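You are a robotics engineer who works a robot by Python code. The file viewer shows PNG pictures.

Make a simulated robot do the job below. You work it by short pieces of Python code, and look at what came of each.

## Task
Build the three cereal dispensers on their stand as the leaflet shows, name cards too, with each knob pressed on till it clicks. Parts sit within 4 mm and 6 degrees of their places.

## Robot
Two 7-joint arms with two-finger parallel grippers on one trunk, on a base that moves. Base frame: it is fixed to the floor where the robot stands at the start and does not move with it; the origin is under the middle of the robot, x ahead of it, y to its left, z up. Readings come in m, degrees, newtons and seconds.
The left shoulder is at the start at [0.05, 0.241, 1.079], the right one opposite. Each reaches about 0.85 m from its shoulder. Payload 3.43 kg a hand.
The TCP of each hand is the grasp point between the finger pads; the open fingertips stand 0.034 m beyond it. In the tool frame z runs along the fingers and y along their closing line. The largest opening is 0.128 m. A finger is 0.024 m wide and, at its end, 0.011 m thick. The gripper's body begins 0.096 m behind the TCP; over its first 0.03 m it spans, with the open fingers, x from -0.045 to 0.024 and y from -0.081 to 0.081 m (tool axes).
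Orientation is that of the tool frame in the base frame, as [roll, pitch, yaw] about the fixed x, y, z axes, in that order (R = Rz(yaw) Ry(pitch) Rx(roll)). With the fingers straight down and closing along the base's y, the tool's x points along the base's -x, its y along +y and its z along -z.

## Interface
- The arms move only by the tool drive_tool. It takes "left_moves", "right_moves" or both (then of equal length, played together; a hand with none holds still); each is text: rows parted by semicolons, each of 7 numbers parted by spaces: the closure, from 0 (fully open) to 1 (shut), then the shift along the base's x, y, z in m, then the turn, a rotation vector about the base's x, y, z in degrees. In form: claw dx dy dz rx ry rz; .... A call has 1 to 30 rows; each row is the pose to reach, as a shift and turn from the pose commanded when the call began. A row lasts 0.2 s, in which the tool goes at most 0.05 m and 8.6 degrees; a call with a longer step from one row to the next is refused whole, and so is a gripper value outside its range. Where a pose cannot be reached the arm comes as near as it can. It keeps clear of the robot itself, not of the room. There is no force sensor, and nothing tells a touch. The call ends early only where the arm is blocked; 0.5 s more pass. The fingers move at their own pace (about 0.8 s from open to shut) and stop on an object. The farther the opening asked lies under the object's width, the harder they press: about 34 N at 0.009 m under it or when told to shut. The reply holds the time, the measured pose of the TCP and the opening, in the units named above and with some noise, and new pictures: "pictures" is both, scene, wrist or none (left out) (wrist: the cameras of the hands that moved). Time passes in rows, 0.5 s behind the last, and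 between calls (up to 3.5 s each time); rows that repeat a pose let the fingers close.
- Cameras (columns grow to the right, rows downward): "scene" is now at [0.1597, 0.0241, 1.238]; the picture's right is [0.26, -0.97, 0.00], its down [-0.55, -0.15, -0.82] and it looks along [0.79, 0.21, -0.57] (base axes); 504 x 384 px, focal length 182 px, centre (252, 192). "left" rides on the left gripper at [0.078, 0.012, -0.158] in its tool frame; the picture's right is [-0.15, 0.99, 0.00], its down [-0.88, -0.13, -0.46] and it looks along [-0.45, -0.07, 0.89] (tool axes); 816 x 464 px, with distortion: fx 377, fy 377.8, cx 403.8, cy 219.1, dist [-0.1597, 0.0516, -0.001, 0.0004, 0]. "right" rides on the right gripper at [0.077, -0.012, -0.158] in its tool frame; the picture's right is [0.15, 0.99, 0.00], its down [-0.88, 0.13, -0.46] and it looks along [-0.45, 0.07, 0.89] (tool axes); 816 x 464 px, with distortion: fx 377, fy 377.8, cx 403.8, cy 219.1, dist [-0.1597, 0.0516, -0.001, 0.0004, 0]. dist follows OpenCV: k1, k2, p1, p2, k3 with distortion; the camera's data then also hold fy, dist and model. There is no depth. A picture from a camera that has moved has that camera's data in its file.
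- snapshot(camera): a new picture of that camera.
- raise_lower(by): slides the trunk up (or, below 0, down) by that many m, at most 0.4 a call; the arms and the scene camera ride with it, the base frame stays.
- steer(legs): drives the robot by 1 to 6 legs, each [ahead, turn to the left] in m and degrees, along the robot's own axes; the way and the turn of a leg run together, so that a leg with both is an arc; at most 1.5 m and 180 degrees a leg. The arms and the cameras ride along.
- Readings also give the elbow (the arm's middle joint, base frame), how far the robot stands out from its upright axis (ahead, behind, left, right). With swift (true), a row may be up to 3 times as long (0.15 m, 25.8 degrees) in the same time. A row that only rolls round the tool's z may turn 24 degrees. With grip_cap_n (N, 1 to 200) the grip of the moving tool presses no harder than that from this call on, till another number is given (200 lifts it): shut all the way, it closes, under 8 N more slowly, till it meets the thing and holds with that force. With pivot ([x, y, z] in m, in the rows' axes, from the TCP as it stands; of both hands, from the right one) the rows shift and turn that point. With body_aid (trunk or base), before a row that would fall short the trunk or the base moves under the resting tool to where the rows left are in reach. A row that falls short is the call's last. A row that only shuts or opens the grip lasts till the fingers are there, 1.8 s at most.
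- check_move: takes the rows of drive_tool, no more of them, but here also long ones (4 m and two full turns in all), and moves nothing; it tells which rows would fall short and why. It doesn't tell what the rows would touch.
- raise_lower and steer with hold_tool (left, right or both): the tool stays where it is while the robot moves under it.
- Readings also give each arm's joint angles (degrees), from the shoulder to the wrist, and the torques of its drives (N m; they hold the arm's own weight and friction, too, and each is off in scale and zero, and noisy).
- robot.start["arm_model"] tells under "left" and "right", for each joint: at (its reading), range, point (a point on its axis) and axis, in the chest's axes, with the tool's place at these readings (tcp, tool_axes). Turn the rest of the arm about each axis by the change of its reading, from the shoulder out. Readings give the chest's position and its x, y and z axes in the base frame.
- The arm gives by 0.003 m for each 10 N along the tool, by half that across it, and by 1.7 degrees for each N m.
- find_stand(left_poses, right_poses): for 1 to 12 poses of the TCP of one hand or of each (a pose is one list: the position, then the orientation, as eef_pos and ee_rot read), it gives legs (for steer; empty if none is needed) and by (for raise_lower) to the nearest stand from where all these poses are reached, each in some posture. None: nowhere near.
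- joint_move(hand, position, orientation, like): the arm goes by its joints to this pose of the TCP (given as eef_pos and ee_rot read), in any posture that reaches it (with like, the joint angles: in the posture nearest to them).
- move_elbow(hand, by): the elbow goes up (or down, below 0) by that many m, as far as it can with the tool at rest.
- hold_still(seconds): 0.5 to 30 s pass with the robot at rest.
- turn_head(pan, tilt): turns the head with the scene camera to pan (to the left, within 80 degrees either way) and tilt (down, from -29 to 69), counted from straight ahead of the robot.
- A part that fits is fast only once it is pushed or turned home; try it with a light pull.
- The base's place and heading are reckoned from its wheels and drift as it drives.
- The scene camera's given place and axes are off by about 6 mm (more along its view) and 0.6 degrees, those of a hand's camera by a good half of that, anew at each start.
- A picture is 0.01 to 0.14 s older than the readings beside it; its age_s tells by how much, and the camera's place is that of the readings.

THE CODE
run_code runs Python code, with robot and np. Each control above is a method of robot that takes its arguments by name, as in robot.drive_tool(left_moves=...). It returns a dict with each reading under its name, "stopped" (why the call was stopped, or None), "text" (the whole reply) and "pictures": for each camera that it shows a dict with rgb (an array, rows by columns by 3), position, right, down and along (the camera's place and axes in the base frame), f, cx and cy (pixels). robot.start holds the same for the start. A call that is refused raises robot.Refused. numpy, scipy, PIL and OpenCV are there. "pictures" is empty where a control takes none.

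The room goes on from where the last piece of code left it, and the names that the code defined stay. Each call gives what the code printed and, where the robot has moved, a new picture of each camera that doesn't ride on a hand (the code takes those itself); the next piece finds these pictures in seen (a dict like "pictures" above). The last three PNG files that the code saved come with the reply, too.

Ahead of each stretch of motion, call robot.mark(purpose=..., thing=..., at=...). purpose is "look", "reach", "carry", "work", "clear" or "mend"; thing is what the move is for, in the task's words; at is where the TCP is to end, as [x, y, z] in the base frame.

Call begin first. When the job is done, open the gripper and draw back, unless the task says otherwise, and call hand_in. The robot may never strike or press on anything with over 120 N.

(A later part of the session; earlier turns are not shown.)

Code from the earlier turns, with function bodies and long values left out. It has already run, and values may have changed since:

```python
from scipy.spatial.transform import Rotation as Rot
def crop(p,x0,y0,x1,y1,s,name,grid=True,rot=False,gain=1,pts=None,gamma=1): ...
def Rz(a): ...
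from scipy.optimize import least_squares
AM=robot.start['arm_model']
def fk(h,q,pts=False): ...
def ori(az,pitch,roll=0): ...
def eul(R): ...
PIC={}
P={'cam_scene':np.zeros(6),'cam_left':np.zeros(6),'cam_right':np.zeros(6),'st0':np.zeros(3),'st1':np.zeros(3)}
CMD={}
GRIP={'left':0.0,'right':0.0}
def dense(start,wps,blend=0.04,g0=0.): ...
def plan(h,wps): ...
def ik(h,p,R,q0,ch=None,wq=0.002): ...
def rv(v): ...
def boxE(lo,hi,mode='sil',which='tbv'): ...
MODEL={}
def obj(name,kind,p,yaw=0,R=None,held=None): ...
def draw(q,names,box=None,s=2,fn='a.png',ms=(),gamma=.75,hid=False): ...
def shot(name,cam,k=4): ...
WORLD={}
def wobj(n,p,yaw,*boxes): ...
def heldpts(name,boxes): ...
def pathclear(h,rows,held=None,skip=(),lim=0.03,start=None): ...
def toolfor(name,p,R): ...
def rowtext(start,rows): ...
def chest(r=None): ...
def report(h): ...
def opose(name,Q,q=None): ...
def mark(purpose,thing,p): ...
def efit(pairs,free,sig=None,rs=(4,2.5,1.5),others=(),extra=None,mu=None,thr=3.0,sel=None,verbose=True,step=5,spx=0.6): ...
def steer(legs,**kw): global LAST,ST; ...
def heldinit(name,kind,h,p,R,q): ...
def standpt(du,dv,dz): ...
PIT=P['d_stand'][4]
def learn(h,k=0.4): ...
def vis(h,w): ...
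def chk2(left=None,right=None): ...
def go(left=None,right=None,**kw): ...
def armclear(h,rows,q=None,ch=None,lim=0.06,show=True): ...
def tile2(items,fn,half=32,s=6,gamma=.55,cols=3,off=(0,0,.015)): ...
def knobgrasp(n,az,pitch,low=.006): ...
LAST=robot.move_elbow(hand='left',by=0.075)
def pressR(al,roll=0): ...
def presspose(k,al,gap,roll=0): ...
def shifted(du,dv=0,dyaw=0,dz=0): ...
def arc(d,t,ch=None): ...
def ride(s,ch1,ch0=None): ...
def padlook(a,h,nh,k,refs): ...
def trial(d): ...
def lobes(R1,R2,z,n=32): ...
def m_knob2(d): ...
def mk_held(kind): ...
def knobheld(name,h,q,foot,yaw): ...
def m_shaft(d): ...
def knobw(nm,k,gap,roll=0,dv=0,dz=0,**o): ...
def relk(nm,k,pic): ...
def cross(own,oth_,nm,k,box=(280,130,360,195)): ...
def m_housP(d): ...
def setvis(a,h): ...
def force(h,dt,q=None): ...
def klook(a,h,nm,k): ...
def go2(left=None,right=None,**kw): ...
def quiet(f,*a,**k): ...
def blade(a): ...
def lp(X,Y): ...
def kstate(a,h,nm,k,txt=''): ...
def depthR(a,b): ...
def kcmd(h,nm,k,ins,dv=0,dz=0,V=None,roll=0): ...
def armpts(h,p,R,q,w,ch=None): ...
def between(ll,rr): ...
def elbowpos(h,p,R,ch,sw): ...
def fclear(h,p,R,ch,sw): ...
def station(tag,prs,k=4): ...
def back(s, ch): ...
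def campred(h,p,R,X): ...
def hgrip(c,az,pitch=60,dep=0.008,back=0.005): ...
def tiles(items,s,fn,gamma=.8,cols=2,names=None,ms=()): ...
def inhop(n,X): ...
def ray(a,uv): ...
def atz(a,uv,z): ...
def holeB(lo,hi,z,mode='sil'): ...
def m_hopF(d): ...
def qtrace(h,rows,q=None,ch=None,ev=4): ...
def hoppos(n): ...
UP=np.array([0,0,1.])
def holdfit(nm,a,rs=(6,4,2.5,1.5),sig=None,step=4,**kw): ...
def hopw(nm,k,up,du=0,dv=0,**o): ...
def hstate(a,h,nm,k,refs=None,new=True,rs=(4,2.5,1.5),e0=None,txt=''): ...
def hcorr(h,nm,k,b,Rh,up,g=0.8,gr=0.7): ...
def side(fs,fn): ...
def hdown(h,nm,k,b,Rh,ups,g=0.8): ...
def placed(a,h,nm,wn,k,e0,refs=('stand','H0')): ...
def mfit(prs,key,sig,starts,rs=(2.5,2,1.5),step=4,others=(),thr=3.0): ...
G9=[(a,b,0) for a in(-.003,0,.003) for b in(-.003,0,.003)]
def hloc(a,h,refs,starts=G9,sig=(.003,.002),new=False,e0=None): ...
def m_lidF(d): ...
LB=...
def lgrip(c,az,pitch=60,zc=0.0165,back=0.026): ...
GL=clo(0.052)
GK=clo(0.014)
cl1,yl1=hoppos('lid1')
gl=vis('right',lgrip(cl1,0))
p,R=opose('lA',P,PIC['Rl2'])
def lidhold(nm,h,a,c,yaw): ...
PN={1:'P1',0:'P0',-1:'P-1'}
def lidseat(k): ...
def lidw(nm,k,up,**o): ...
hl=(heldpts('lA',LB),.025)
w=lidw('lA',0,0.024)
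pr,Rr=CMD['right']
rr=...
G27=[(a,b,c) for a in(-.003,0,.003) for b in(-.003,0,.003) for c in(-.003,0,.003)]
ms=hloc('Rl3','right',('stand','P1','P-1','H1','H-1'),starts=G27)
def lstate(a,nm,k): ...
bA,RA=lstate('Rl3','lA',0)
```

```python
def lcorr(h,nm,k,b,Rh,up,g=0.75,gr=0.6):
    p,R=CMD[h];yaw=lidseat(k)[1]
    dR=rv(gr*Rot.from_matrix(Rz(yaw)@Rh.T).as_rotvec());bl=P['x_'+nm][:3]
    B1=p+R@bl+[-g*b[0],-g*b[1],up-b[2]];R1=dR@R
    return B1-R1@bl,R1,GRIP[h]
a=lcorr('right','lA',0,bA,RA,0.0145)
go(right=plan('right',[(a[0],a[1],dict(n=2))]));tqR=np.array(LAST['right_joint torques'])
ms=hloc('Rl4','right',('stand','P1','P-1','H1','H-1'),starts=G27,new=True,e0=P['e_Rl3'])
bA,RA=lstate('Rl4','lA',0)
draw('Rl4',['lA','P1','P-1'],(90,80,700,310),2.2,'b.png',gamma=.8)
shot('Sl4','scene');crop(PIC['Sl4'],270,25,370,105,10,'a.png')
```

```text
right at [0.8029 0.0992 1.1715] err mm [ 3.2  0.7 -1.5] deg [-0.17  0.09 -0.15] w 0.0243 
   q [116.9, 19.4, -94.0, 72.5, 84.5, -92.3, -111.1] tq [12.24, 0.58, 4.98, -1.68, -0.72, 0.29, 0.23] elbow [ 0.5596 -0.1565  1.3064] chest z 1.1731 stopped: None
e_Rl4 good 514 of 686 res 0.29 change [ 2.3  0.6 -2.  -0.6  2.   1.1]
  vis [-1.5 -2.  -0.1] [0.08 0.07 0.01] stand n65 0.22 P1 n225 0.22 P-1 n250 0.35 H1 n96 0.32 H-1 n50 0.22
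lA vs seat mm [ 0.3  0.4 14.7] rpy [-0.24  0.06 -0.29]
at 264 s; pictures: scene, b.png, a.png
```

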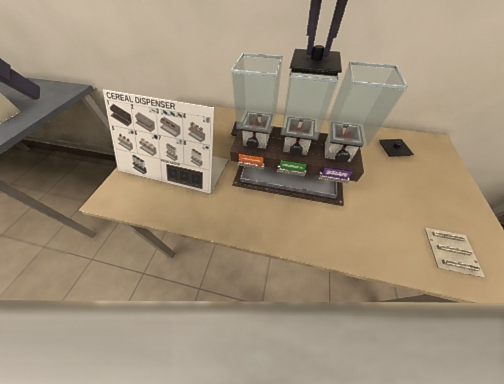

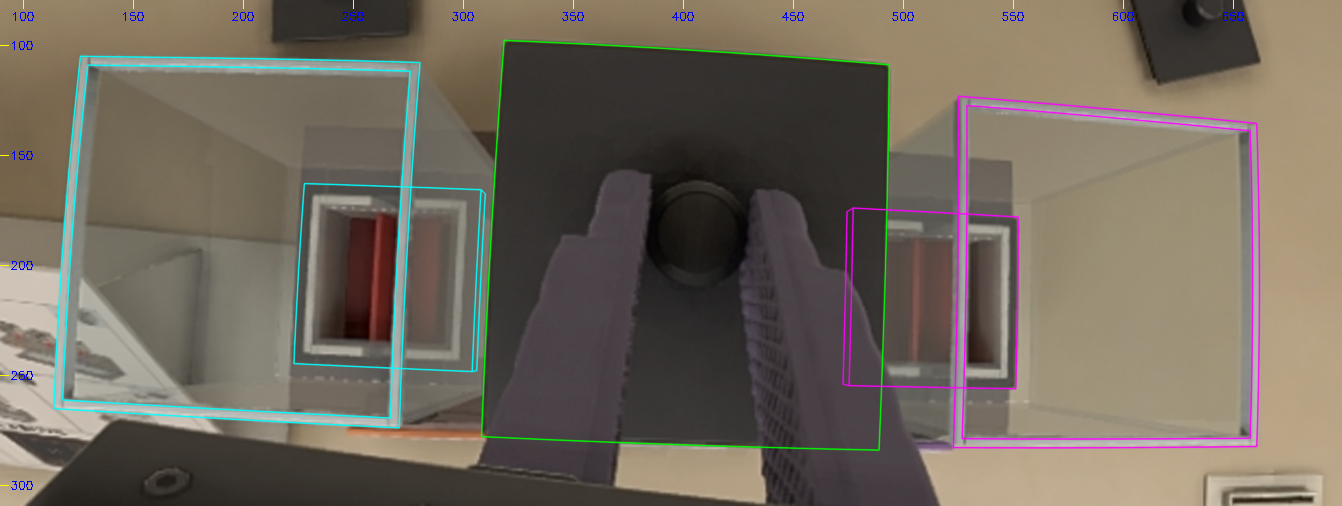

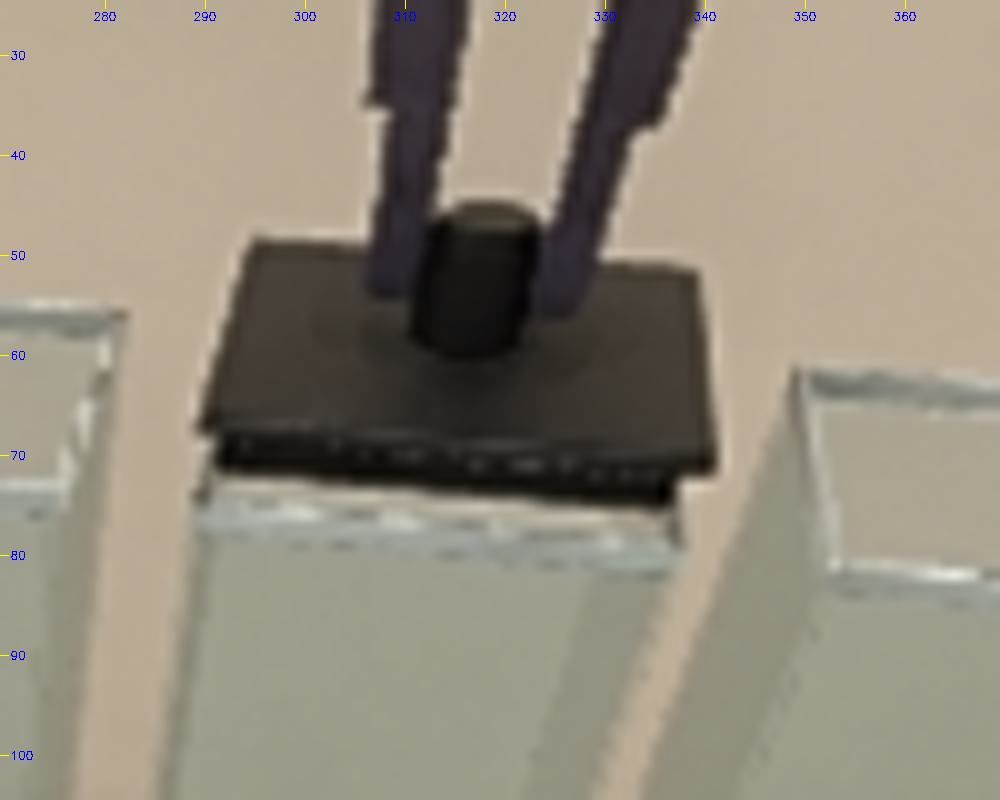

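```python
go2(right=[lcorr('right','lA',0,bA+[.0003,.0003,0],RA,u,g=.7,gr=.5) for u in(0.0115,0.007,0.003,-0.0005)])
ms=hloc('Rl5','right',('stand','P1','P-1','H1','H-1'),starts=G27,new=True,e0=P['e_Rl4'])
m2=holdfit('lA','Rl5',rs=(2.5,2,1.5),sig=np.r_[[.001]*3,.002,.002,.01],step=3)
bA,RA=lstate('Rl5','lA',0);print(force('right',np.array(LAST['right_joint torques'])-tqR))
shot('Sl5','scene');crop(PIC['Sl5'],270,25,370,105,10,'a.png')
```

```text
right at [0.8024 0.0989 1.1595] err mm [3.2 1.  1.8] deg [-0.12 -0.19 -0.29] w 0.0243 
   q [115.8, 20.4, -94.3, 74.9, 83.4, -91.3, -109.4] tq [9.9, -0.55, 4.1, -1.38, 0.43, -0.05, 0.12] elbow [ 0.5622 -0.1609  1.3016] chest z 1.1732 stopped: None
e_Rl5 good 549 of 746 res 0.28 change [-0.2  1.   0.3  1.6 -0.   0.9]
  vis [-2.2 -1.8 -0.5] [ 0.09 -0.02 -0.03] stand n66 0.17 P1 n242 0.25 P-1 n281 0.35 H1 n102 0.35 H-1 n55 0.22
lA in tool [-8.5 -0.6 40.7] moved [-0.2 -0.1 -0. ] turned [0.01 0.03 0.  ] n 137 res 0.18
lA vs seat mm [-0.7  0.5  2.3] rpy [-0.05 -0.37 -0.33]
[-2.8  0.4 -4.2]
at 265 s; pictures: scene, a.png
```

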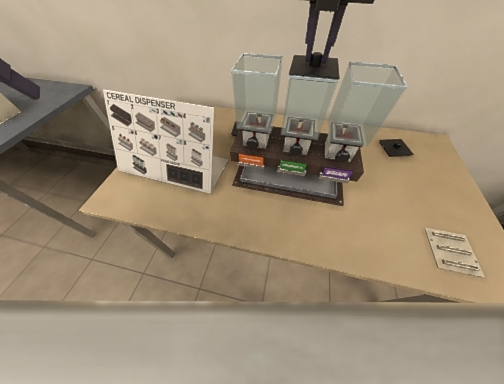

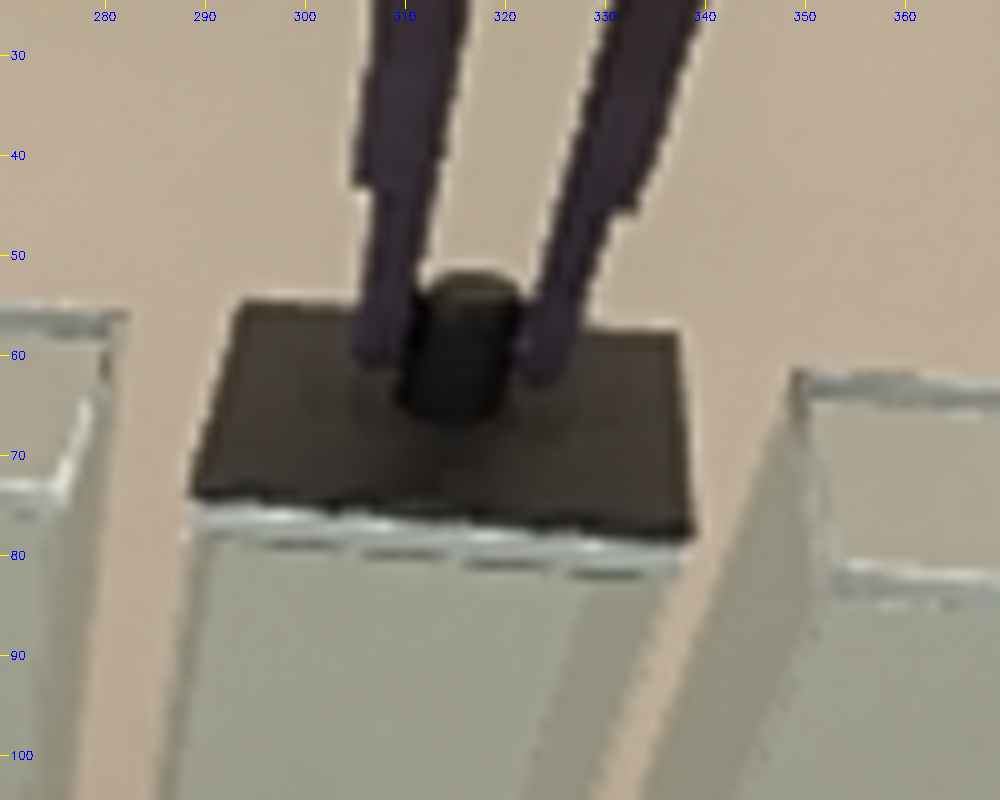

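```python
p,R=opose('lA',P,PIC['Rl5']);obj('L0','lidP',p,R=R);wobj('L0',p,eul(R)[2],*LB)
cl2,yl2=hoppos('lid2');cl3,yl3=hoppos('lid3');pr,Rr=CMD['right']
print(WORLD['leaflet'])
chA=arc(0.168,-13);print(chA[0],eul(chA[1]))
up=(pr+[-0.02,0,0.065],Rr);qU,e=ik('right',*up,np.array(LAST['right_joint angles']));s=ride(up,chA);print(s[0],eul(s[1]),ride(CMD['left'],chA)[0])
def lidtool(gl,c,yaw,k,up=0):
    "tool pose at the seat for a lid gripped with pose gl while lying at c,yaw"
    s,y=lidseat(k);D=Rz(y-yaw);return s+[0,0,.002+up]+D@(gl[0]-c),D@gl[1]
for az,pt in((-12,48),(-18,50),(-5,45),(-18,55)):
    gl=lgrip(cl2,az,pt);pl=lidtool(gl,cl2,yl2,-1,.024)
    r1=dense(s,[((0.97,-0.24,1.12),ori(az,pt+4)),(gl[0]+[-.012,0,0.09],gl[1]),(gl[0]+0.028*UP,gl[1],dict(v=.026)),gl],g0=GL)
    r2=dense(gl,[(gl[0]+0.025*UP,gl[1],dict(v=.016)),((0.93,-0.27,1.08),gl[1]),(pl[0]+[0.02,-0.10,0.035],pl[1]),(pl[0]+[0,-0.02,0.015],pl[1]),pl],g0=GK)
    print('az',az,'pitch',pt,'d',np.linalg.norm(gl[0]-.236*gl[1][:,2]-chA[0]-chA[1]@[.05,-.241,0]))
    q1=armclear('right',r1,qU,chA);q2=armclear('right',r2,q1,chA);pathclear('right',r1+r2,start=s,lim=.04)
    rows=[(*up,GL)]+[(*back(x[:2],chA),GL) for x in (r1[::3]+[r1[-1]]+r2[::3]+[r2[-1]])]
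    print(robot.check_move(right_moves=rowtext(CMD['right'],rows))['text'][:250])
```

```text
(array([0.66 , 0.367, 0.725]), array([[ 0.4845,  0.0349, -0.8741],
       [-0.0169,  0.9994,  0.0305],
       [ 0.8746,  0.    ,  0.4848]]), (((0, 0, -0.012), (0.3, 0.43, 0)),))
[0.3418 0.1111 1.1732] [-0.001  -0.0176 -0.0381]
[ 0.9316 -0.0192  1.2227] [-179.8609  -29.9497  -17.7226] [0.7824 0.5104 1.1701]
az -12 pitch 48 d 0.597034757075134
arm right ikerr 0.0 end q [  69.   34.  -99.   32.   82.  -24. -158.] elbow [ 0.641 -0.287  1.074] | 
arm right ikerr 0.0 end q [ 121.   27.  -87.  114.   83. -111.  -72.] elbow [ 0.635 -0.254  1.321] | 
clear: fing-lid2 -7mm@16, fing-table 17mm@15, fing-P-1 33mm@33
every row is in reach
az -18 pitch 50 d 0.6000334137873521
arm right ikerr 0.0 end q [  70.   31. -100.   30.   77.  -28. -148.] elbow [ 0.65  -0.273  1.076] | 
arm right ikerr 0.0 end q [ 122.   24.  -88.  109.   86. -112.  -69.] elbow [ 0.637 -0.24   1.328] | 
clear: fing-lid2 -7mm@16, fing-table 17mm@15, fing-P-1 33mm@33
every row is in reach
az -5 pitch 45 d 0.5961846780882125
arm right ikerr 2.3 end q [  67.   37.  -97.   35.   90.  -18. -172.] elbow [ 0.629 -0.302  1.07 ] | 
arm right ikerr 0.0 end q [ 119.   30.  -84.  120.   78. -109.  -77.] elbow [ 0.633 -0.27   1.31 ] | 
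clear: fing-lid2 -7mm@16, fing-table 16mm@15, fing-P-1 32mm@33
every row is in reach
az -18 pitch 55 d 0.6121156433871839
arm right ikerr 0.7 end q [  69.   21.  -90.    9.   90.  -35. -172.] elbow [ 0.669 -0.224  1.069] | 
arm right ikerr 0.0 end q [ 122.   26.  -87.  106.   89. -111.  -71.] elbow [ 0.636 -0.246  1.326] | 
clear: fing-lid2 -7mm@16, fing-table 17mm@15, fing-P-1 33mm@33
every row is in reach
at 265 s; pictures: scene
```

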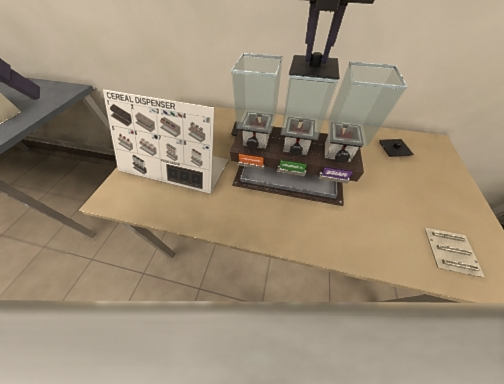

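```python
res=[]
for t in(-13,-5,3,10,16):
    th=np.radians(12.96+t);umax=0.472-(0.1*np.cos(th)+0.17*np.sin(th));umax=min(umax,0.345)
    d=(umax-chest()[0][0])/np.cos(np.radians(12.96+t/2));ch=arc(d,t);s=ride(up,ch)
    for az in(-15,0,15):
        for pt in(45,52,60):
            gl=lgrip(cl2,az,pt);pl=lidtool(gl,cl2,yl2,-1,0)
            S=ch[0]+ch[1]@[.05,-.241,0];d1=np.linalg.norm(gl[0]-.236*gl[1][:,2]-S);d2=np.linalg.norm(pl[0]-.236*pl[1][:,2]-S)
            if d1>0.595: continue
            q=qU
            for p,R,g in dense(s,[((0.97,-0.24,1.12),gl[1]),gl])[::2]+[(*gl,0)]: q,e1=ik('right',p,R,q,ch)
            q1=q
            for p,R,g in dense(gl,[((0.93,-0.27,1.08),gl[1]),pl])[::2]+[(*pl,0)]: q,e2=ik('right',p,R,q,ch)
            print('leg %.3f %d az %d pt %d d %.3f %.3f'%(d,t,az,pt,d1,d2),np.round(q1),round(e1),np.round(q),round(e2))
```

```text
leg 0.171 -13 az -15 pt 45 d 0.588 0.353 [  71.   36. -106.   39.   66.  -21. -133.] 0 [ 117.   25.  -87.  117.   78. -115.  -66.] 0
leg 0.173 -5 az -15 pt 45 d 0.567 0.318 [  73.   51. -113.   52.   55.  -18. -116.] 0 [ 122.   36.  -92.  125.   83. -115.  -61.] 0
leg 0.173 -5 az -15 pt 52 d 0.580 0.337 [  71.   49. -105.   44.   80.  -26. -146.] 0 [ 120.   38.  -87.  121.   87. -115.  -66.] 0
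leg 0.173 -5 az 0 pt 45 d 0.580 0.283 [  64.   55.  -97.   48.   90.  -14. -172.] 7 [ 111.   45.  -77.  132.   76. -115.  -78.] 0
leg 0.173 -5 az 0 pt 52 d 0.592 0.308 [  67.   53.  -97.   45.   90.  -23. -172.] 13 [ 115.   46.  -80.  127.   83. -111.  -81.] 0
leg 0.159 3 az -15 pt 45 d 0.562 0.295 [  74.   62. -119.   54.   54.  -14. -110.] 0 [ 129.   47.  -98.  130.   85. -115.  -61.] 0
leg 0.159 3 az -15 pt 52 d 0.575 0.316 [  72.   60. -111.   47.   86.  -22. -147.] 0 [ 126.   50.  -94.  125.   89. -115.  -66.] 0
leg 0.159 3 az 0 pt 45 d 0.578 0.262 [  56.   65.  -89.   51.   90.  -13. -172.] 9 [ 117.   57.  -82.  137.   79. -115.  -78.] 0
leg 0.159 3 az 0 pt 52 d 0.589 0.289 [  61.   63.  -91.   48.   90.  -22. -172.] 15 [ 115.   57.  -78.  131.   84. -115.  -82.] 0
leg 0.146 10 az -15 pt 45 d 0.562 0.279 [  75.   69. -125.   54.   54.  -10. -106.] 0 [ 139.   56. -108.  133.   86. -115.  -62.] 0
leg 0.146 10 az -15 pt 52 d 0.575 0.300 [  71.   68. -113.   47.   96.  -19. -153.] 0 [ 136.   59. -103.  129.   90. -115.  -67.] 0
leg 0.146 10 az 0 pt 45 d 0.580 0.248 [  42.   73.  -75.   52.   90.  -12. -172.] 13 [  8. 143.  18. 140.  97. -68. -79.] 0
leg 0.146 10 az 0 pt 52 d 0.590 0.276 [  50.   71.  -80.   49.   90.  -21. -172.] 19 [ 124.   68.  -86.  134.   86. -115.  -84.] 0
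leg 0.136 16 az -15 pt 45 d 0.564 0.264 [  74.   75. -130.   53.   54.   -6. -101.] 0 [ 154.   63. -123.  136.   87. -114.  -64.] 0
leg 0.136 16 az -15 pt 52 d 0.577 0.287 [  69.   74. -117.   46.  109.  -16. -162.] 0 [ 156.   65. -123.  132.   92. -113.  -69.] 0
leg 0.136 16 az 0 pt 45 d 0.583 0.236 [  76.   71. -147.   42.   48.   17.  -94.] 0 [ 145.   76. -107.  142.  -98.  115.   98.] 0
leg 0.136 16 az 0 pt 52 d 0.593 0.265 [  29.   77.  -60.   50.   90.  -20. -172.] 22 [ 19. 147.   3. 136. 107. -64. -92.] 0
at 265 s; pictures: none, as the robot has not moved
```

```python
mark('clear','lid',up[0])
go2(right=[(pr,Rr,GL)])
ms=hloc('Rl6','right',('stand','P1','P-1','H1','H-1'),starts=G27,new=True,e0=P['e_Rl5'])
ms=efit([('Rl6','L0')],['x_L0'],{'x_L0':np.r_[[.002]*3,.002,.002,.02]},rs=(4,2.5,1.5),step=3)
print('vs nominal',np.round(1000*(P['x_L0'][:3]-standpt(0,0,0)),1),'vs hopper',np.round(1000*(P['x_L0'][:3]-P['x_P0'][:3]),1))
assert LAST['right_grip_width']>0.048
go(right=plan('right',[(pr+[-0.008,0,0.025],Rr,dict(v=.02)),up]))
mark('reach','lid',lgrip(cl2,-14,48)[0])
steer([[0.174,-13]])
oth=('trayS','H0','H1','H-1','K0','K-1','K1','L0')
station('l7',[('Sl7','stand'),('Sl7','lid2'),('Rl7','lid2'),('Rl7','lid3'),('Rl7','L0'),('Rl7','P-1'),('Ll7','lid3'),('Ll7','stand')])
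draw('Rl7',['lid2','lid3','L0','P-1','stand'],s=1.5,fn='b.png');draw('Ll7',['lid3','P1','stand'],s=1.5,fn='a.png');report('right');report('left')
```

```text
right at [0.7994 0.0983 1.1567] err mm [ 0.2  0.4 -1. ] deg [-0.1  -0.19 -0.38] w 0.0514 
   q [115.6, 20.6, -94.4, 75.5, 83.2, -91.1, -109.0] tq [11.84, 0.43, 5.11, -1.68, -0.54, 0.15, 0.23] elbow [ 0.5636 -0.165   1.3007] chest z 1.173 stopped: None
e_Rl6 good 469 of 598 res 0.24 change [-1.  -2.5  0.6  0.1  0.9 -1.9]
  vis [ 0.3 -0.9 -1. ] [ 0.03 -0.02  0.08] stand n54 0.16 P1 n203 0.23 P-1 n238 0.29 H1 n63 0.31 H-1 n40 0.18
Rl6/L0 n142 0.20
x_L0 [0.8137 0.0966 1.1195] rpy [-0.01 -0.35 -0.24] sd [0.  0.1 0.1 1.9 2.  1.5]
vs nominal [ -1.    0.5 237.7] vs hopper [0.1 0.9 6.3]
right at [0.7792 0.0978 1.2208] err mm [ 0.  -0.1 -1.9] deg [-0.29 -0.16 -0.36] w 0.0514 
   q [121.3, 18.7, -91.4, 71.8, 87.0, -97.2, -111.6] tq [11.74, 0.62, 4.37, -1.82, -0.43, 0.23, 0.24] elbow [ 0.5498 -0.156   1.3313] chest z 1.1733 stopped: None
base [0.3453 0.1105 1.1746] [-0.0074 -0.0164  0.0618] None [0.627, 0.28, 0.603, 0.384] 269.3
Sl7/stand n129 0.21 | Sl7/lid2 n40 0.27 | Rl7/lid2 n64 0.15 | Rl7/lid3 n66 0.18 | Rl7/P-1 n11 0.23 | Ll7/lid3 n73 0.16 | Ll7/stand n122 0.22
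st7 [0.0005 0.0053 0.0008] sd [0.9 0.9 1.2]
[('e_Ll7', array([-0.4, -0.4,  1.3, -3.2,  1.3,  0.1])), ('e_Rl7', array([ 0.2,  0.3,  1.1, -2. ,  0.7, -1.8])), ('e_Sl7', array([ 0.1,  0.4,  0.3, -0.7,  0.4,  1.2]))]
[0.3472 0.1115 1.1746] [-0.0074 -0.0164  0.3017]
right at [ 0.9379 -0.0159  1.2213] err mm [ 0.  -0.1 -1.9] deg [-0.32 -0.1  -0.36] w 0.0514 
   q [121.3, 18.7, -91.4, 71.8, 86.9, -97.2, -111.7] tq [11.99, 0.07, 4.45, -1.89, -0.54, 0.17, 0.23] elbow [ 0.6523 -0.2136  1.3304] chest z 1.1746 stopped: None
left at [0.7837 0.5162 1.1702] err mm [-4.1  2.5  1.2] deg [ 0.04  0.06 -0.24] w 0.0556 
   q [111.7, 77.5, -73.5, 111.3, 90.3, -101.8, -141.3] tq [8.13, -3.2, 4.8, -0.08, -0.41, 0.33, -0.18] elbow [0.4724 0.6459 1.2101] chest z 1.1746 stopped: None
at 269 s; pictures: scene, b.png, a.png
```

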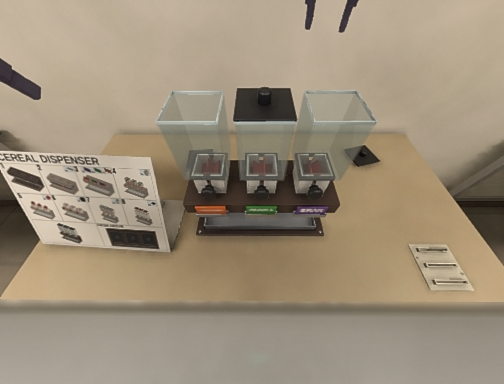

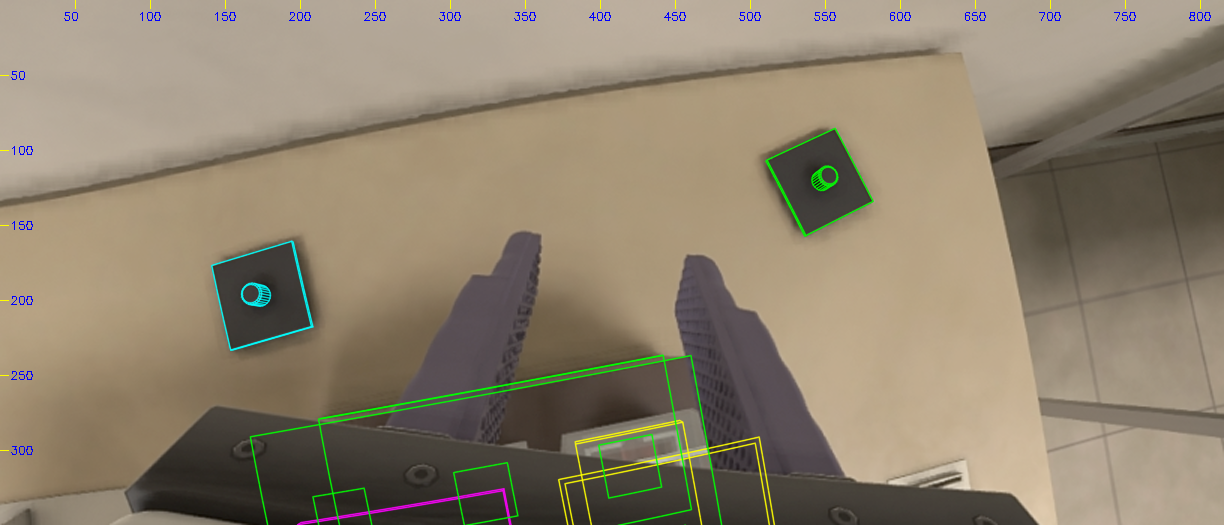

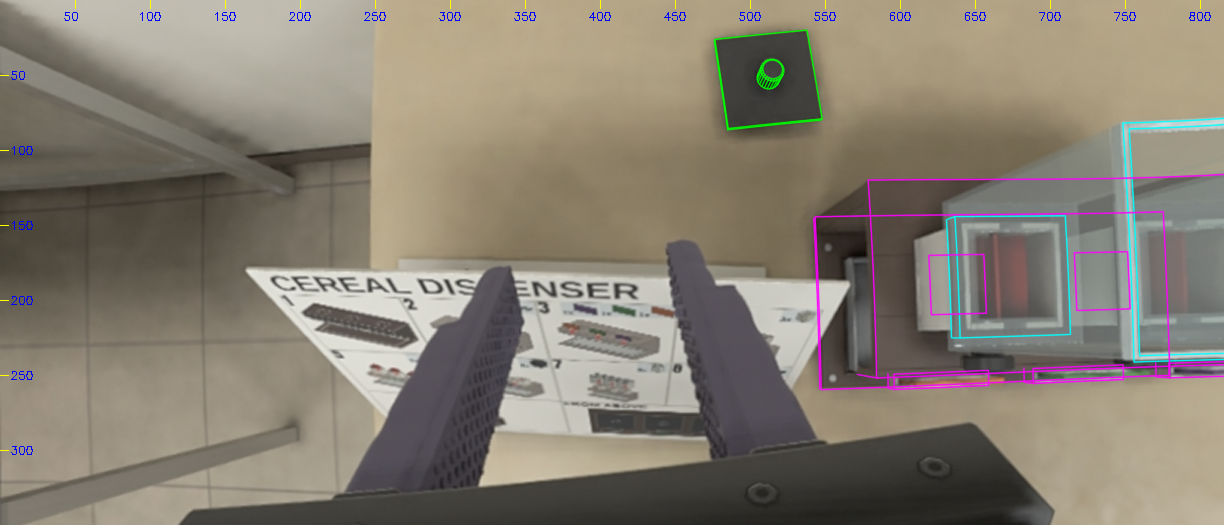

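```python
for a,hh in(('Ll7','left'),('Rl7','right')): setvis(a,hh)
def lidseat(k):
    x=P['x_'+PN[k]];n=standpt(0,k*PIT,0);d=np.clip((n-x[:3])[:2],-.0006,.0006)
    return x[:3]+np.r_[d,.0058],eul(rv(x[3:]))[2]
def lidtool(gl,c,yaw,k,up=0):
    s,y=lidseat(k);D=Rz(y-yaw);return s+[0,0,up]+D@(gl[0]-c),D@gl[1]
for n in('lid2','lid3'): P['x_'+n][2]=0.7368
cl2,yl2=hoppos('lid2');cl3,yl3=hoppos('lid3')
for az,pt in((-14,48),(-16,47)):
    gl=lgrip(cl2,az,pt,zc=.017,back=.024);pl=lidtool(gl,cl2,yl2,-1,.024)
    r1=plan('right',[((0.97,-0.25,1.13),ori(az,pt+6)),(gl[0]+[-.02,0.005,0.10],gl[1]),(gl[0]+[-.004,0,0.028],gl[1],dict(v=.026))])
    r2=dense(gl,[(gl[0]+0.025*UP,gl[1],dict(v=.016)),((0.93,-0.27,1.08),gl[1]),(pl[0]+[0.02,-0.10,0.035],pl[1]),(pl[0]+[0,-0.02,0.015],pl[1]),pl],g0=GK)
    print(len(r1),len(r2));pathclear('right',r1+[(*gl,GL)],lim=.05);q1=armclear('right',r1+[(*gl,GL)]);armclear('right',r2,q1);qtrace('right',r1+[(*gl,GL)])
    print(chk2(right=r1+[(*gl,GL)]),chk2(right=r1+[(*gl,GL)]+r2))
```

```text
16 18
clear: fing-lid2 2mm@16, fing-table 16mm@16
arm right ikerr 0.0 end q [  70.   36. -102.   36.   76.  -24. -147.] elbow [ 0.645 -0.293  1.08 ] | 
arm right ikerr 0.0 end q [ 121.   27.  -87.  114.   83. -112.  -70.] elbow [ 0.643 -0.25   1.324] | 
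   0 [ 0.943 -0.054  1.208] [ 120.   26.  -92.   77.   85.  -95. -113.] 0.0
   4 [ 0.964 -0.205  1.147] [ 115.   48.  -96.   88.   78.  -83. -126.] 0.0
   8 [ 1.002 -0.289  1.024] [ 102.   56. -101.   85.   69.  -62. -131.] 0.0
   12 [ 1.044 -0.34   0.879] [  84.   50. -105.   65.   64.  -38. -132.] 0.0
   16 [ 1.067 -0.351  0.772] [  70.   36. -102.   36.   76.  -24. -147.] 0.0
True True
16 18
clear: fing-lid2 2mm@16, fing-table 16mm@16
arm right ikerr 0.0 end q [  70.   36. -104.   38.   69.  -23. -138.] elbow [ 0.646 -0.293  1.082] | 
arm right ikerr 0.0 end q [ 121.   25.  -88.  114.   83. -113.  -67.] elbow [ 0.645 -0.243  1.326] | 
   0 [ 0.943 -0.054  1.208] [ 120.   26.  -92.   78.   85.  -95. -113.] 0.0
   4 [ 0.964 -0.205  1.147] [ 115.   48.  -96.   88.   77.  -83. -124.] 0.0
   8 [ 1.001 -0.289  1.024] [ 102.   56. -102.   86.   66.  -62. -127.] 0.0
   12 [ 1.044 -0.34   0.879] [  85.   50. -106.   66.   60.  -38. -126.] 0.0
   16 [ 1.067 -0.35   0.771] [  70.   36. -104.   38.   69.  -23. -138.] 0.0
True True
at 269 s; pictures: scene
```

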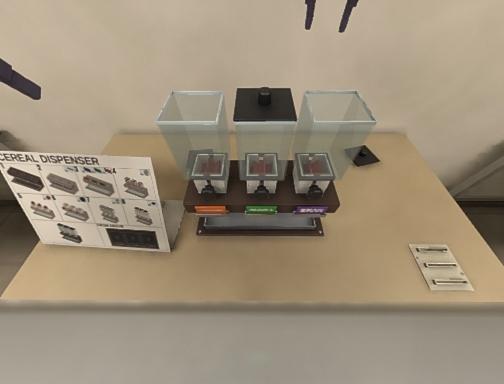

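```python
gl=lgrip(cl2,-15,48,zc=.018,back=.025)
r1=plan('right',[((0.97,-0.25,1.13),ori(-15,54)),(gl[0]+[-.02,0.005,0.10],gl[1]),(gl[0]+[-.004,0,0.028],gl[1],dict(v=.026))])
mark('reach','lid',gl[0])
go(right=r1)
ms=hloc('Rl8','right',('lid2',),new=True,starts=G9,sig=(.003,.0015))
draw('Rl8',['lid2'],s=1.5,fn='b.png',gamma=.6,ms=ms)
```

```text
right at [ 1.0635 -0.3521  0.8006] err mm [ 0.9 -2.  -0.8] deg [-0.15 -0.17 -0.33] w 0.0514 
   q [74.7, 40.1, -104.9, 45.3, 68.5, -27.2, -136.7] tq [13.18, 1.71, 3.93, -0.91, -0.28, 0.39, 0.2] elbow [ 0.6393 -0.3147  1.1031] chest z 1.1741 stopped: None
e_Rl8 good 88 of 108 res 0.15 change [-0.7  0.7  1.1  0.5 -0.7  0.8]
  vis [-0.2  0.7 -1.3] [ 0.04 -0.04 -0.03] lid2 n108 0.15
at 273 s; pictures: scene, b.png
```

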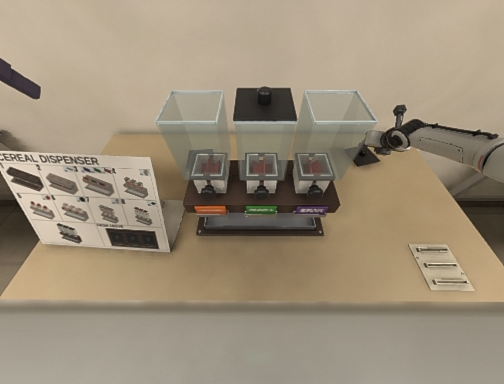

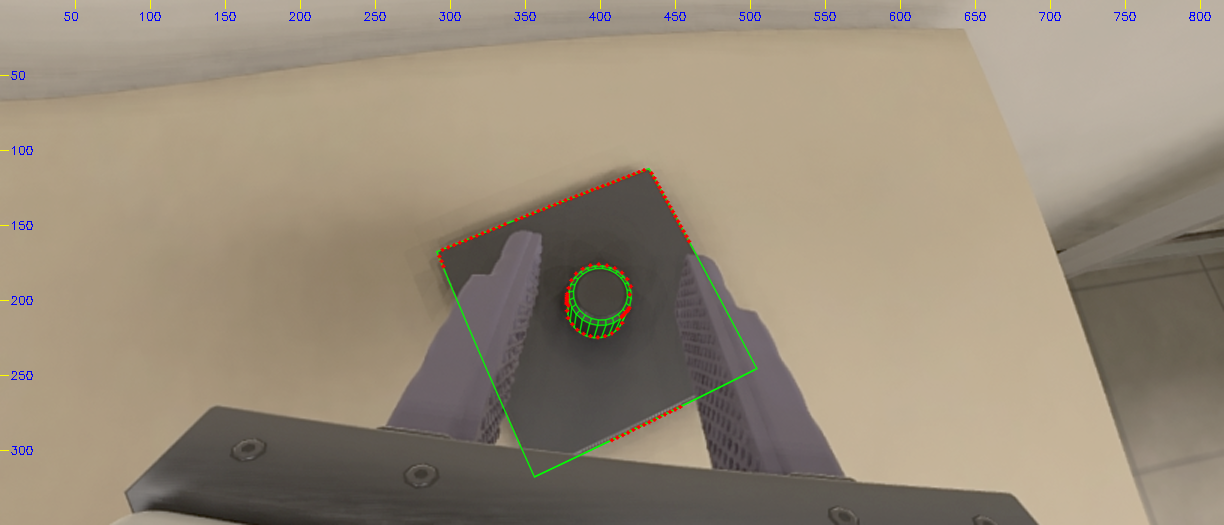

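```python
learn('right',0.5)
g_=vis('right',gl)
rr=plan('right',[(g_[0]+[-.001,0,0.008],g_[1],dict(v=.02)),(g_[0],g_[1],dict(v=.008))])
go(right=rr+[(g_[0],g_[1],GK)])
shot('Rl9','right');P['e_Rl9']=P['e_Rl8'].copy()
ms=lidhold('lB','right','Rl9',cl2,yl2)
draw('Rl9',['lB'],(260,70,540,320),3.4,'b.png',gamma=.55,ms=ms)
```

```text
right at [ 1.0653 -0.3508  0.7721] err mm [-1.5  0.1 -2.6] deg [-0.1  -0.32 -0.3 ] w 0.0246 
   q [70.9, 36.6, -103.6, 38.5, 71.6, -24.2, -140.7] tq [12.61, 1.84, 3.54, -1.11, -0.18, 0.51, 0.2] elbow [ 0.6428 -0.3031  1.0824] chest z 1.1741 stopped: None
Rl9/lx n138 0.08
x_lx [ 1.0833 -0.3546  0.7343] rpy [ 0.   -0.   16.35] sd [0.1 0.1 0.2 0.3 0.3 1.3]
lB in tool [-10.7  -0.5  39.7]
at 275 s; pictures: scene, b.png
```

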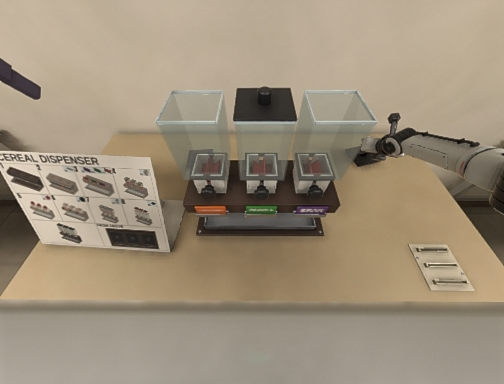

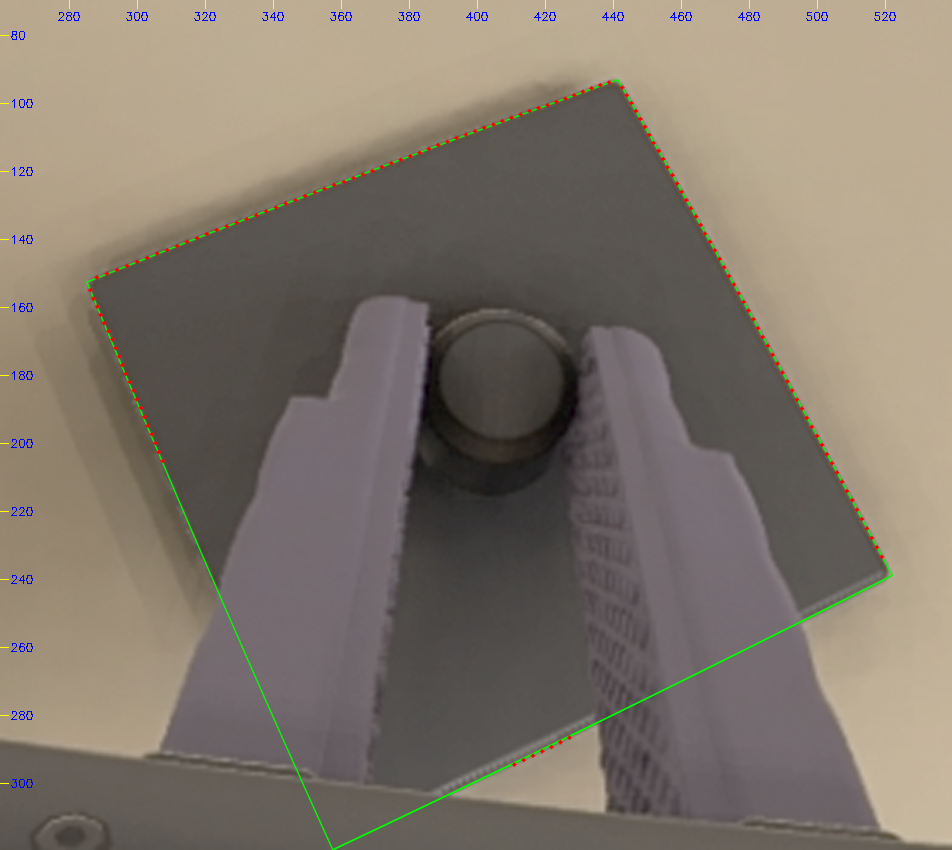

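```python
def elbow_of(h,q,ch): return ch[0]+ch[1]@fk(h,q,True)[2][3]
def ik_elbow(h,p,R,q0,ch,z):
    c,A=ch;pl=A.T@(np.array(p)-c);Rl=A.T@R;rg=np.array(AM[h]['range']);q=q0.copy();z0=elbow_of(h,q0,ch)[2]
    for zz in np.linspace(z0,z,5)[1:]:
        def f(q):
            X,M=fk(h,q);return np.r_[(X-pl)*1000,Rot.from_matrix(Rl.T@M).as_rotvec(degrees=True)*3,(elbow_of(h,q,ch)[2]-zz)*100]
        q=least_squares(f,np.clip(q,rg[:,0]+1e-3,rg[:,1]-1e-3),bounds=(rg[:,0],rg[:,1])).x
    return q
WORLD.pop('lid2');wobj('L-1',lidseat(-1)[0],0,*LB)
chB=arc(-0.045,-29);print(chB[0],eul(chB[1]))
c,A=chest();qL=np.array(LAST['left_joint angles'])
for az,pt in((-25,62),(-25,70),(-15,70),(-10,75),(0,70)):
    g3=lgrip(cl3,az,pt);pl=lidtool(g3,cl3,yl3,1,.0)
    rdyB=(np.array([0.93,0.37,1.20]),ori(az,pt-5));rdy=back(rdyB,chB)
    r0=plan('left',[rdy]);q0=armclear('left',r0,show=False)
    r1=dense(rdyB,[((1.02,0.36,1.05),g3[1]),(g3[0]+0.09*UP,g3[1]),g3],g0=GL)
    print('az',az,'pt',pt,'ready',np.round(rdy[0],3),np.round(q0),np.round(elbow_of('left',q0,chB),3))
    q1=armclear('left',r1,q0,chB,lim=.1)
    qe=ik_elbow('left',*rdyB,q0,chB,elbow_of('left',q0,chB)[2]+0.08);print('   raised:',np.round(qe),end=' ');q1=armclear('left',r1,qe,chB,lim=.1)
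    r2=dense(g3,[((1.02,0.35,1.05),g3[1]),(pl[0]+[.1,.05,.06],pl[1]),(pl[0]+0.02*UP,pl[1]),pl],g0=GK);print('   place:',end=' ');armclear('left',r2,q1,chB,lim=.1)
```

```text
[0.3046 0.1223 1.1741] [  0.       0.     -28.7095]
az -25 pt 62 ready [0.775 0.631 1.2  ] [ 114.   86.  -71.   98.   89. -100. -166.] [0.641 0.565 1.196]
arm left ikerr 5.2 end q [  74.   69. -106.   70.   90.  -31. -172.] elbow [0.706 0.501 1.134] | leaflet 13mm@10, P1 89mm@10, stand 98mm@10
   raised: [ 170.   85. -131.   98.   92.  -96. -166.] arm left ikerr 5.2 end q [  74.   69. -106.   70.   90.  -31. -172.] elbow [0.706 0.501 1.134] | leaflet 13mm@10, P1 89mm@10, stand 98mm@10
   place: arm left ikerr 2.5 end q [ 125.   80.  -84.  126.   99.  -99. -135.] elbow [0.659 0.548 1.217] | leaflet 40mm@0, P1 85mm@2
az -25 pt 70 ready [0.775 0.631 1.2  ] [ 115.   80.  -72.   91.   89. -108. -167.] [0.664 0.545 1.21 ]
arm left ikerr 11.8 end q [  75.   65. -103.   65.   90.  -43. -172.] elbow [0.72  0.481 1.131] | leaflet 28mm@10, P1 82mm@10
   raised: [ 170.   77. -137.   90.   99.  -97. -167.] arm left ikerr 11.8 end q [  75.   65. -103.   65.   90.  -43. -172.] elbow [0.72  0.481 1.131] | leaflet 28mm@10, P1 82mm@10
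   place: arm left ikerr 8.5 end q [ 128.   75.  -88.  119.  104. -104. -136.] elbow [0.674 0.53  1.235] | leaflet 55mm@0, P1 83mm@0
az -15 pt 70 ready [0.775 0.631 1.2  ] [ 115.   80.  -73.   93.   85. -110. -156.] [0.667 0.543 1.212]
arm left ikerr 0.0 end q [  69.   64.  -93.   62.   87.  -47. -166.] elbow [0.72  0.478 1.119] | leaflet 21mm@10, P1 70mm@10
   raised: [ 170.   76. -138.   93.   96.  -98. -156.] arm left ikerr 0.0 end q [  95.   58. -140.   62.  114.  -33. -170.] elbow [0.742 0.449 1.174] | leaflet 51mm@10, P1 62mm@10
   place: arm left ikerr 0.0 end q [ 166.   68. -134.  120.  109.  -92. -128.] elbow [0.638 0.535 1.299] | P1 66mm@0, leaflet 77mm@0
az -10 pt 75 ready [0.775 0.631 1.2  ] [ 116.   76.  -74.   89.   85. -114. -152.] [0.68  0.529 1.221]
arm left ikerr 0.0 end q [  69.   60.  -91.   55.   88.  -55. -164.] elbow [0.731 0.458 1.113] | leaflet 27mm@10, P1 61mm@10
   raised: [ 170.   70. -143.   88.  101.  -98. -153.] arm left ikerr 0.0 end q [  93.   54. -139.   55.  119.  -40. -169.] elbow [0.752 0.428 1.17 ] | P1 51mm@10, leaflet 61mm@10
   place: arm left ikerr 0.0 end q [ 167.   62. -138.  115.  114.  -91. -126.] elbow [0.636 0.52  1.325] | P1 57mm@0, leaflet 88mm@0
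az 0 pt 70 ready [0.775 0.631 1.2  ] [ 116.   77.  -74.   95.   81. -113. -140.] [0.674 0.535 1.217]
arm left ikerr 0.0 end q [  70.   63.  -94.   64.   78.  -50. -143.] elbow [0.724 0.471 1.119] | leaflet 22mm@10, P1 52mm@10, H1 89mm@10, stand 93mm@10
   raised: [ 170.   72. -140.   95.   94.  -98. -139.] arm left ikerr 0.0 end q [  97.   55. -143.   64.  104.  -34. -143.] elbow [0.748 0.437 1.18 ] | P1 44mm@10, leaflet 54mm@10, H1 93mm@10, stand 93mm@10
   place: arm left ikerr 0.0 end q [ 166.   62. -135.  120.  109.  -92. -111.] elbow [0.638 0.52  1.323] | P1 48mm@0, leaflet 79mm@0
at 275 s; pictures: none, as the robot has not moved
```

```python
WORLD.pop('L-1');hl=(heldpts('lB',LB),.025)
w=lidw('lB',-1,0.022);pr,Rr=CMD['right'];print(w[0],eul(w[1]))
rr=plan('right',[(pr+[-.002,0,0.025],Rr,dict(v=.016)),((0.95,-0.29,1.06),Rr),(w[0]+[0.04,-0.13,0.032],w[1]),(w[0]+[0.005,-0.03,0.018],w[1],dict(v=.036)),(w[0],w[1],dict(v=.016))])
rdyB=(np.array([0.92,0.345,1.20]),ori(-5,66));rdy=back(rdyB,chB)
ll=plan('left',[(rdy[0],rdy[1],dict(g=GL,n=8))])
print(len(rr),len(ll));pathclear('right',rr,hl,lim=.05);armclear('right',rr);armclear('left',ll);between(ll,rr)
mark('carry','lid',lidw('lB',-1,0)[0])
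go(left=ll,right=rr)
oth=('trayS','H0','H1','H-1','K0','K-1','K1','L0','lB')
ms=hloc('Rl10','right',('stand','P1','L0','H1','P-1'),new=True,starts=G27)
m2=holdfit('lB','Rl10',rs=(2.5,2,1.5),sig=np.r_[[.001]*3,.002,.002,.01],step=3)
bB,RB=lstate('Rl10','lB',-1)
draw('Rl10',['lB','P-1','L0','P1','stand'],s=1.5,fn='b.png',gamma=.7,ms=ms)
```

```text
[ 0.7972 -0.0288  1.1783] [179.9854 -42.3296 -31.392 ]
20 8
clear: held-table 9mm@0, held-P-1 14mm@19, fing-table 27mm@0, fing-P-1 31mm@19, held-L0 33mm@19, held-P0 36mm@19
arm right ikerr 0.0 end q [ 122.   26.  -88.  114.   84. -113.  -68.] elbow [ 0.643 -0.245  1.327] | 
arm left ikerr 0.0 end q [ 116.   76.  -74.   97.   84. -113. -140.] elbow [0.478 0.649 1.22 ] | 
between hands mm [695, 720, 741, 745, 737, 729, 722, 712, 688, 658, 623, 589, 557, 526, 496, 465, 434, 411, 395, 383]
left at [0.7741 0.6066 1.2024] err mm [-3.9  2.1  2.4] deg [-0.07 -0.07 -0.13] w 0.0519 
   q [117.7, 76.5, -75.4, 96.8, 84.4, -112.7, -140.5] tq [8.59, -5.32, 4.78, 0.41, -0.35, 0.3, -0.19] elbow [0.4753 0.6445 1.2183] chest z 1.1741 stopped: None
right at [ 0.7978 -0.0288  1.1751] err mm [ 0.6 -0.  -3.2] deg [ 0.02 -0.05 -0.28] w 0.0246 
   q [134.5, 24.7, -101.5, 113.7, 91.5, -100.5, -67.0] tq [8.14, 0.52, 4.4, -3.34, -0.85, -0.17, 0.15] elbow [ 0.6075 -0.2446  1.3726] chest z 1.1741 stopped: None
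e_Rl10 good 76 of 88 res 0.10 change [-0.6  0.2  2.1 -0.5  0.2  1.7]
  vis [ 0.4  0.2 -2.1] [ 0.02  0.01 -0.1 ] stand n1 0.17 P1 n29 0.16 L0 n58 0.07
lB in tool [-10.8  -0.6  39.7] moved [-0.  -0.1  0. ] turned [-0.03 -0.05 -0.  ] n 138 res 0.04
lB vs seat mm [ 1.   0.2 16.7] rpy [ 0.05  0.02 -0.4 ]
at 279 s; pictures: scene, b.png
```

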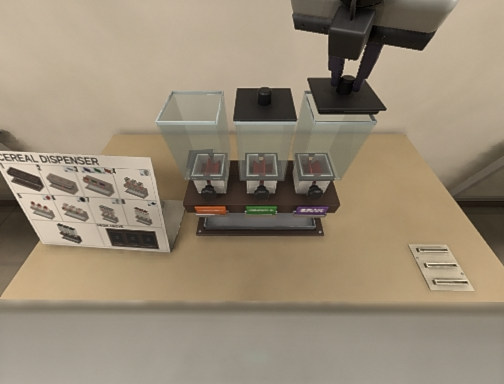

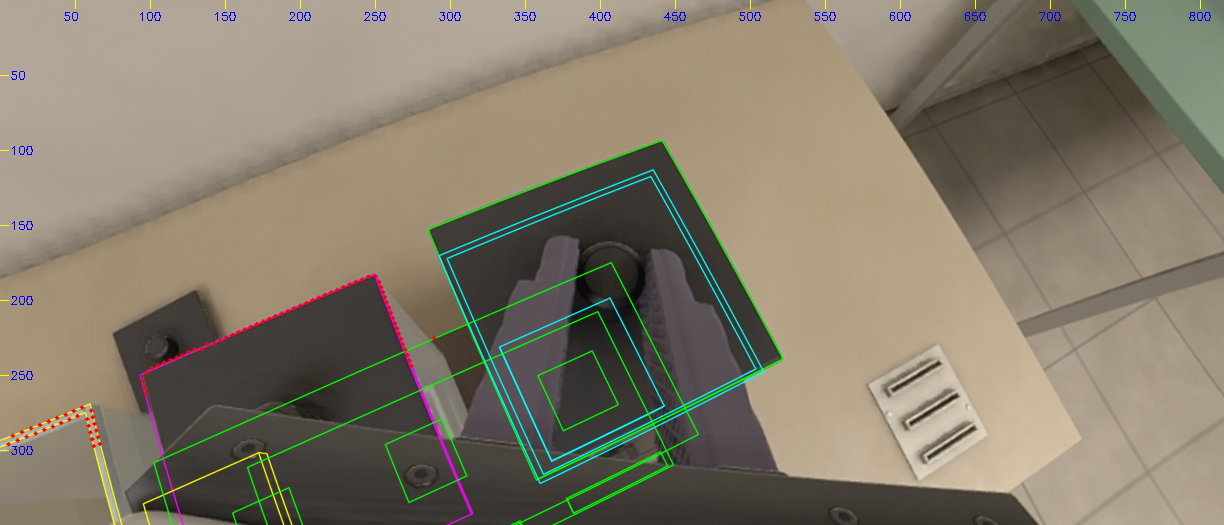

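```python
def scenecheck(a,nm,hp,refs,box):
    shot(a,'scene',8);P['e_'+a]=np.zeros(6)
    p,R=opose(nm,P,PIC[hp]);obj('lw','lidP',p,R=R)
    ms=efit([(a,o) for o in refs],['e_'+a],{'e_'+a:np.r_[[.002]*3,[.003]*3]},rs=(2,1.5,1.2),others=tuple(o for o in oth if o!=nm)+('lw',),step=2,thr=3)
    draw(a,['lw']+list(refs),box,9,'a.png',gamma=.9)
    x0=P['x_lw'].copy();m2=efit([(a,'lw')],['x_lw'],{'x_lw':np.r_[.002,.002,.002,.002,.002,.002]},rs=(2,1.5,1.2),step=2,verbose=False)
    print('scene says lid is off by',np.round(1000*(P['x_lw']-x0)[:3],1),'n',len(m2[0]['ii']))
    crop(PIC[a],*box,9,'c.png',gamma=.9)
scenecheck('Sl10','lB','Rl10',('L0','P1','P-1','stand'),(230,70,390,135))
ms=hloc('Rl10','right',('stand','P1','L0','lid3'),starts=[(0,0,0)],e0=P['e_Rl10']);bB,RB=lstate('Rl10','lB',-1)
```

```text
Sl10/L0 n104 0.20 | Sl10/P1 n227 0.42 | Sl10/P-1 n144 0.21 | Sl10/stand n332 0.13
scene says lid is off by [-1.1 -1.6  0.7] n 94
e_Rl10 good 115 of 133 res 0.13 change [ 0.3 -0.4  0.5 -1.2 -1.8 -0.8]
  vis [ 0.6  0.1 -2.6] [ 0.14  0.04 -0.04] stand n3 0.07 P1 n29 0.17 L0 n58 0.07 lid3 n43 0.16
lB vs seat mm [ 1.2  0.2 16.2] rpy [ 0.17  0.05 -0.34]
at 279 s; pictures: a.png, c.png
```

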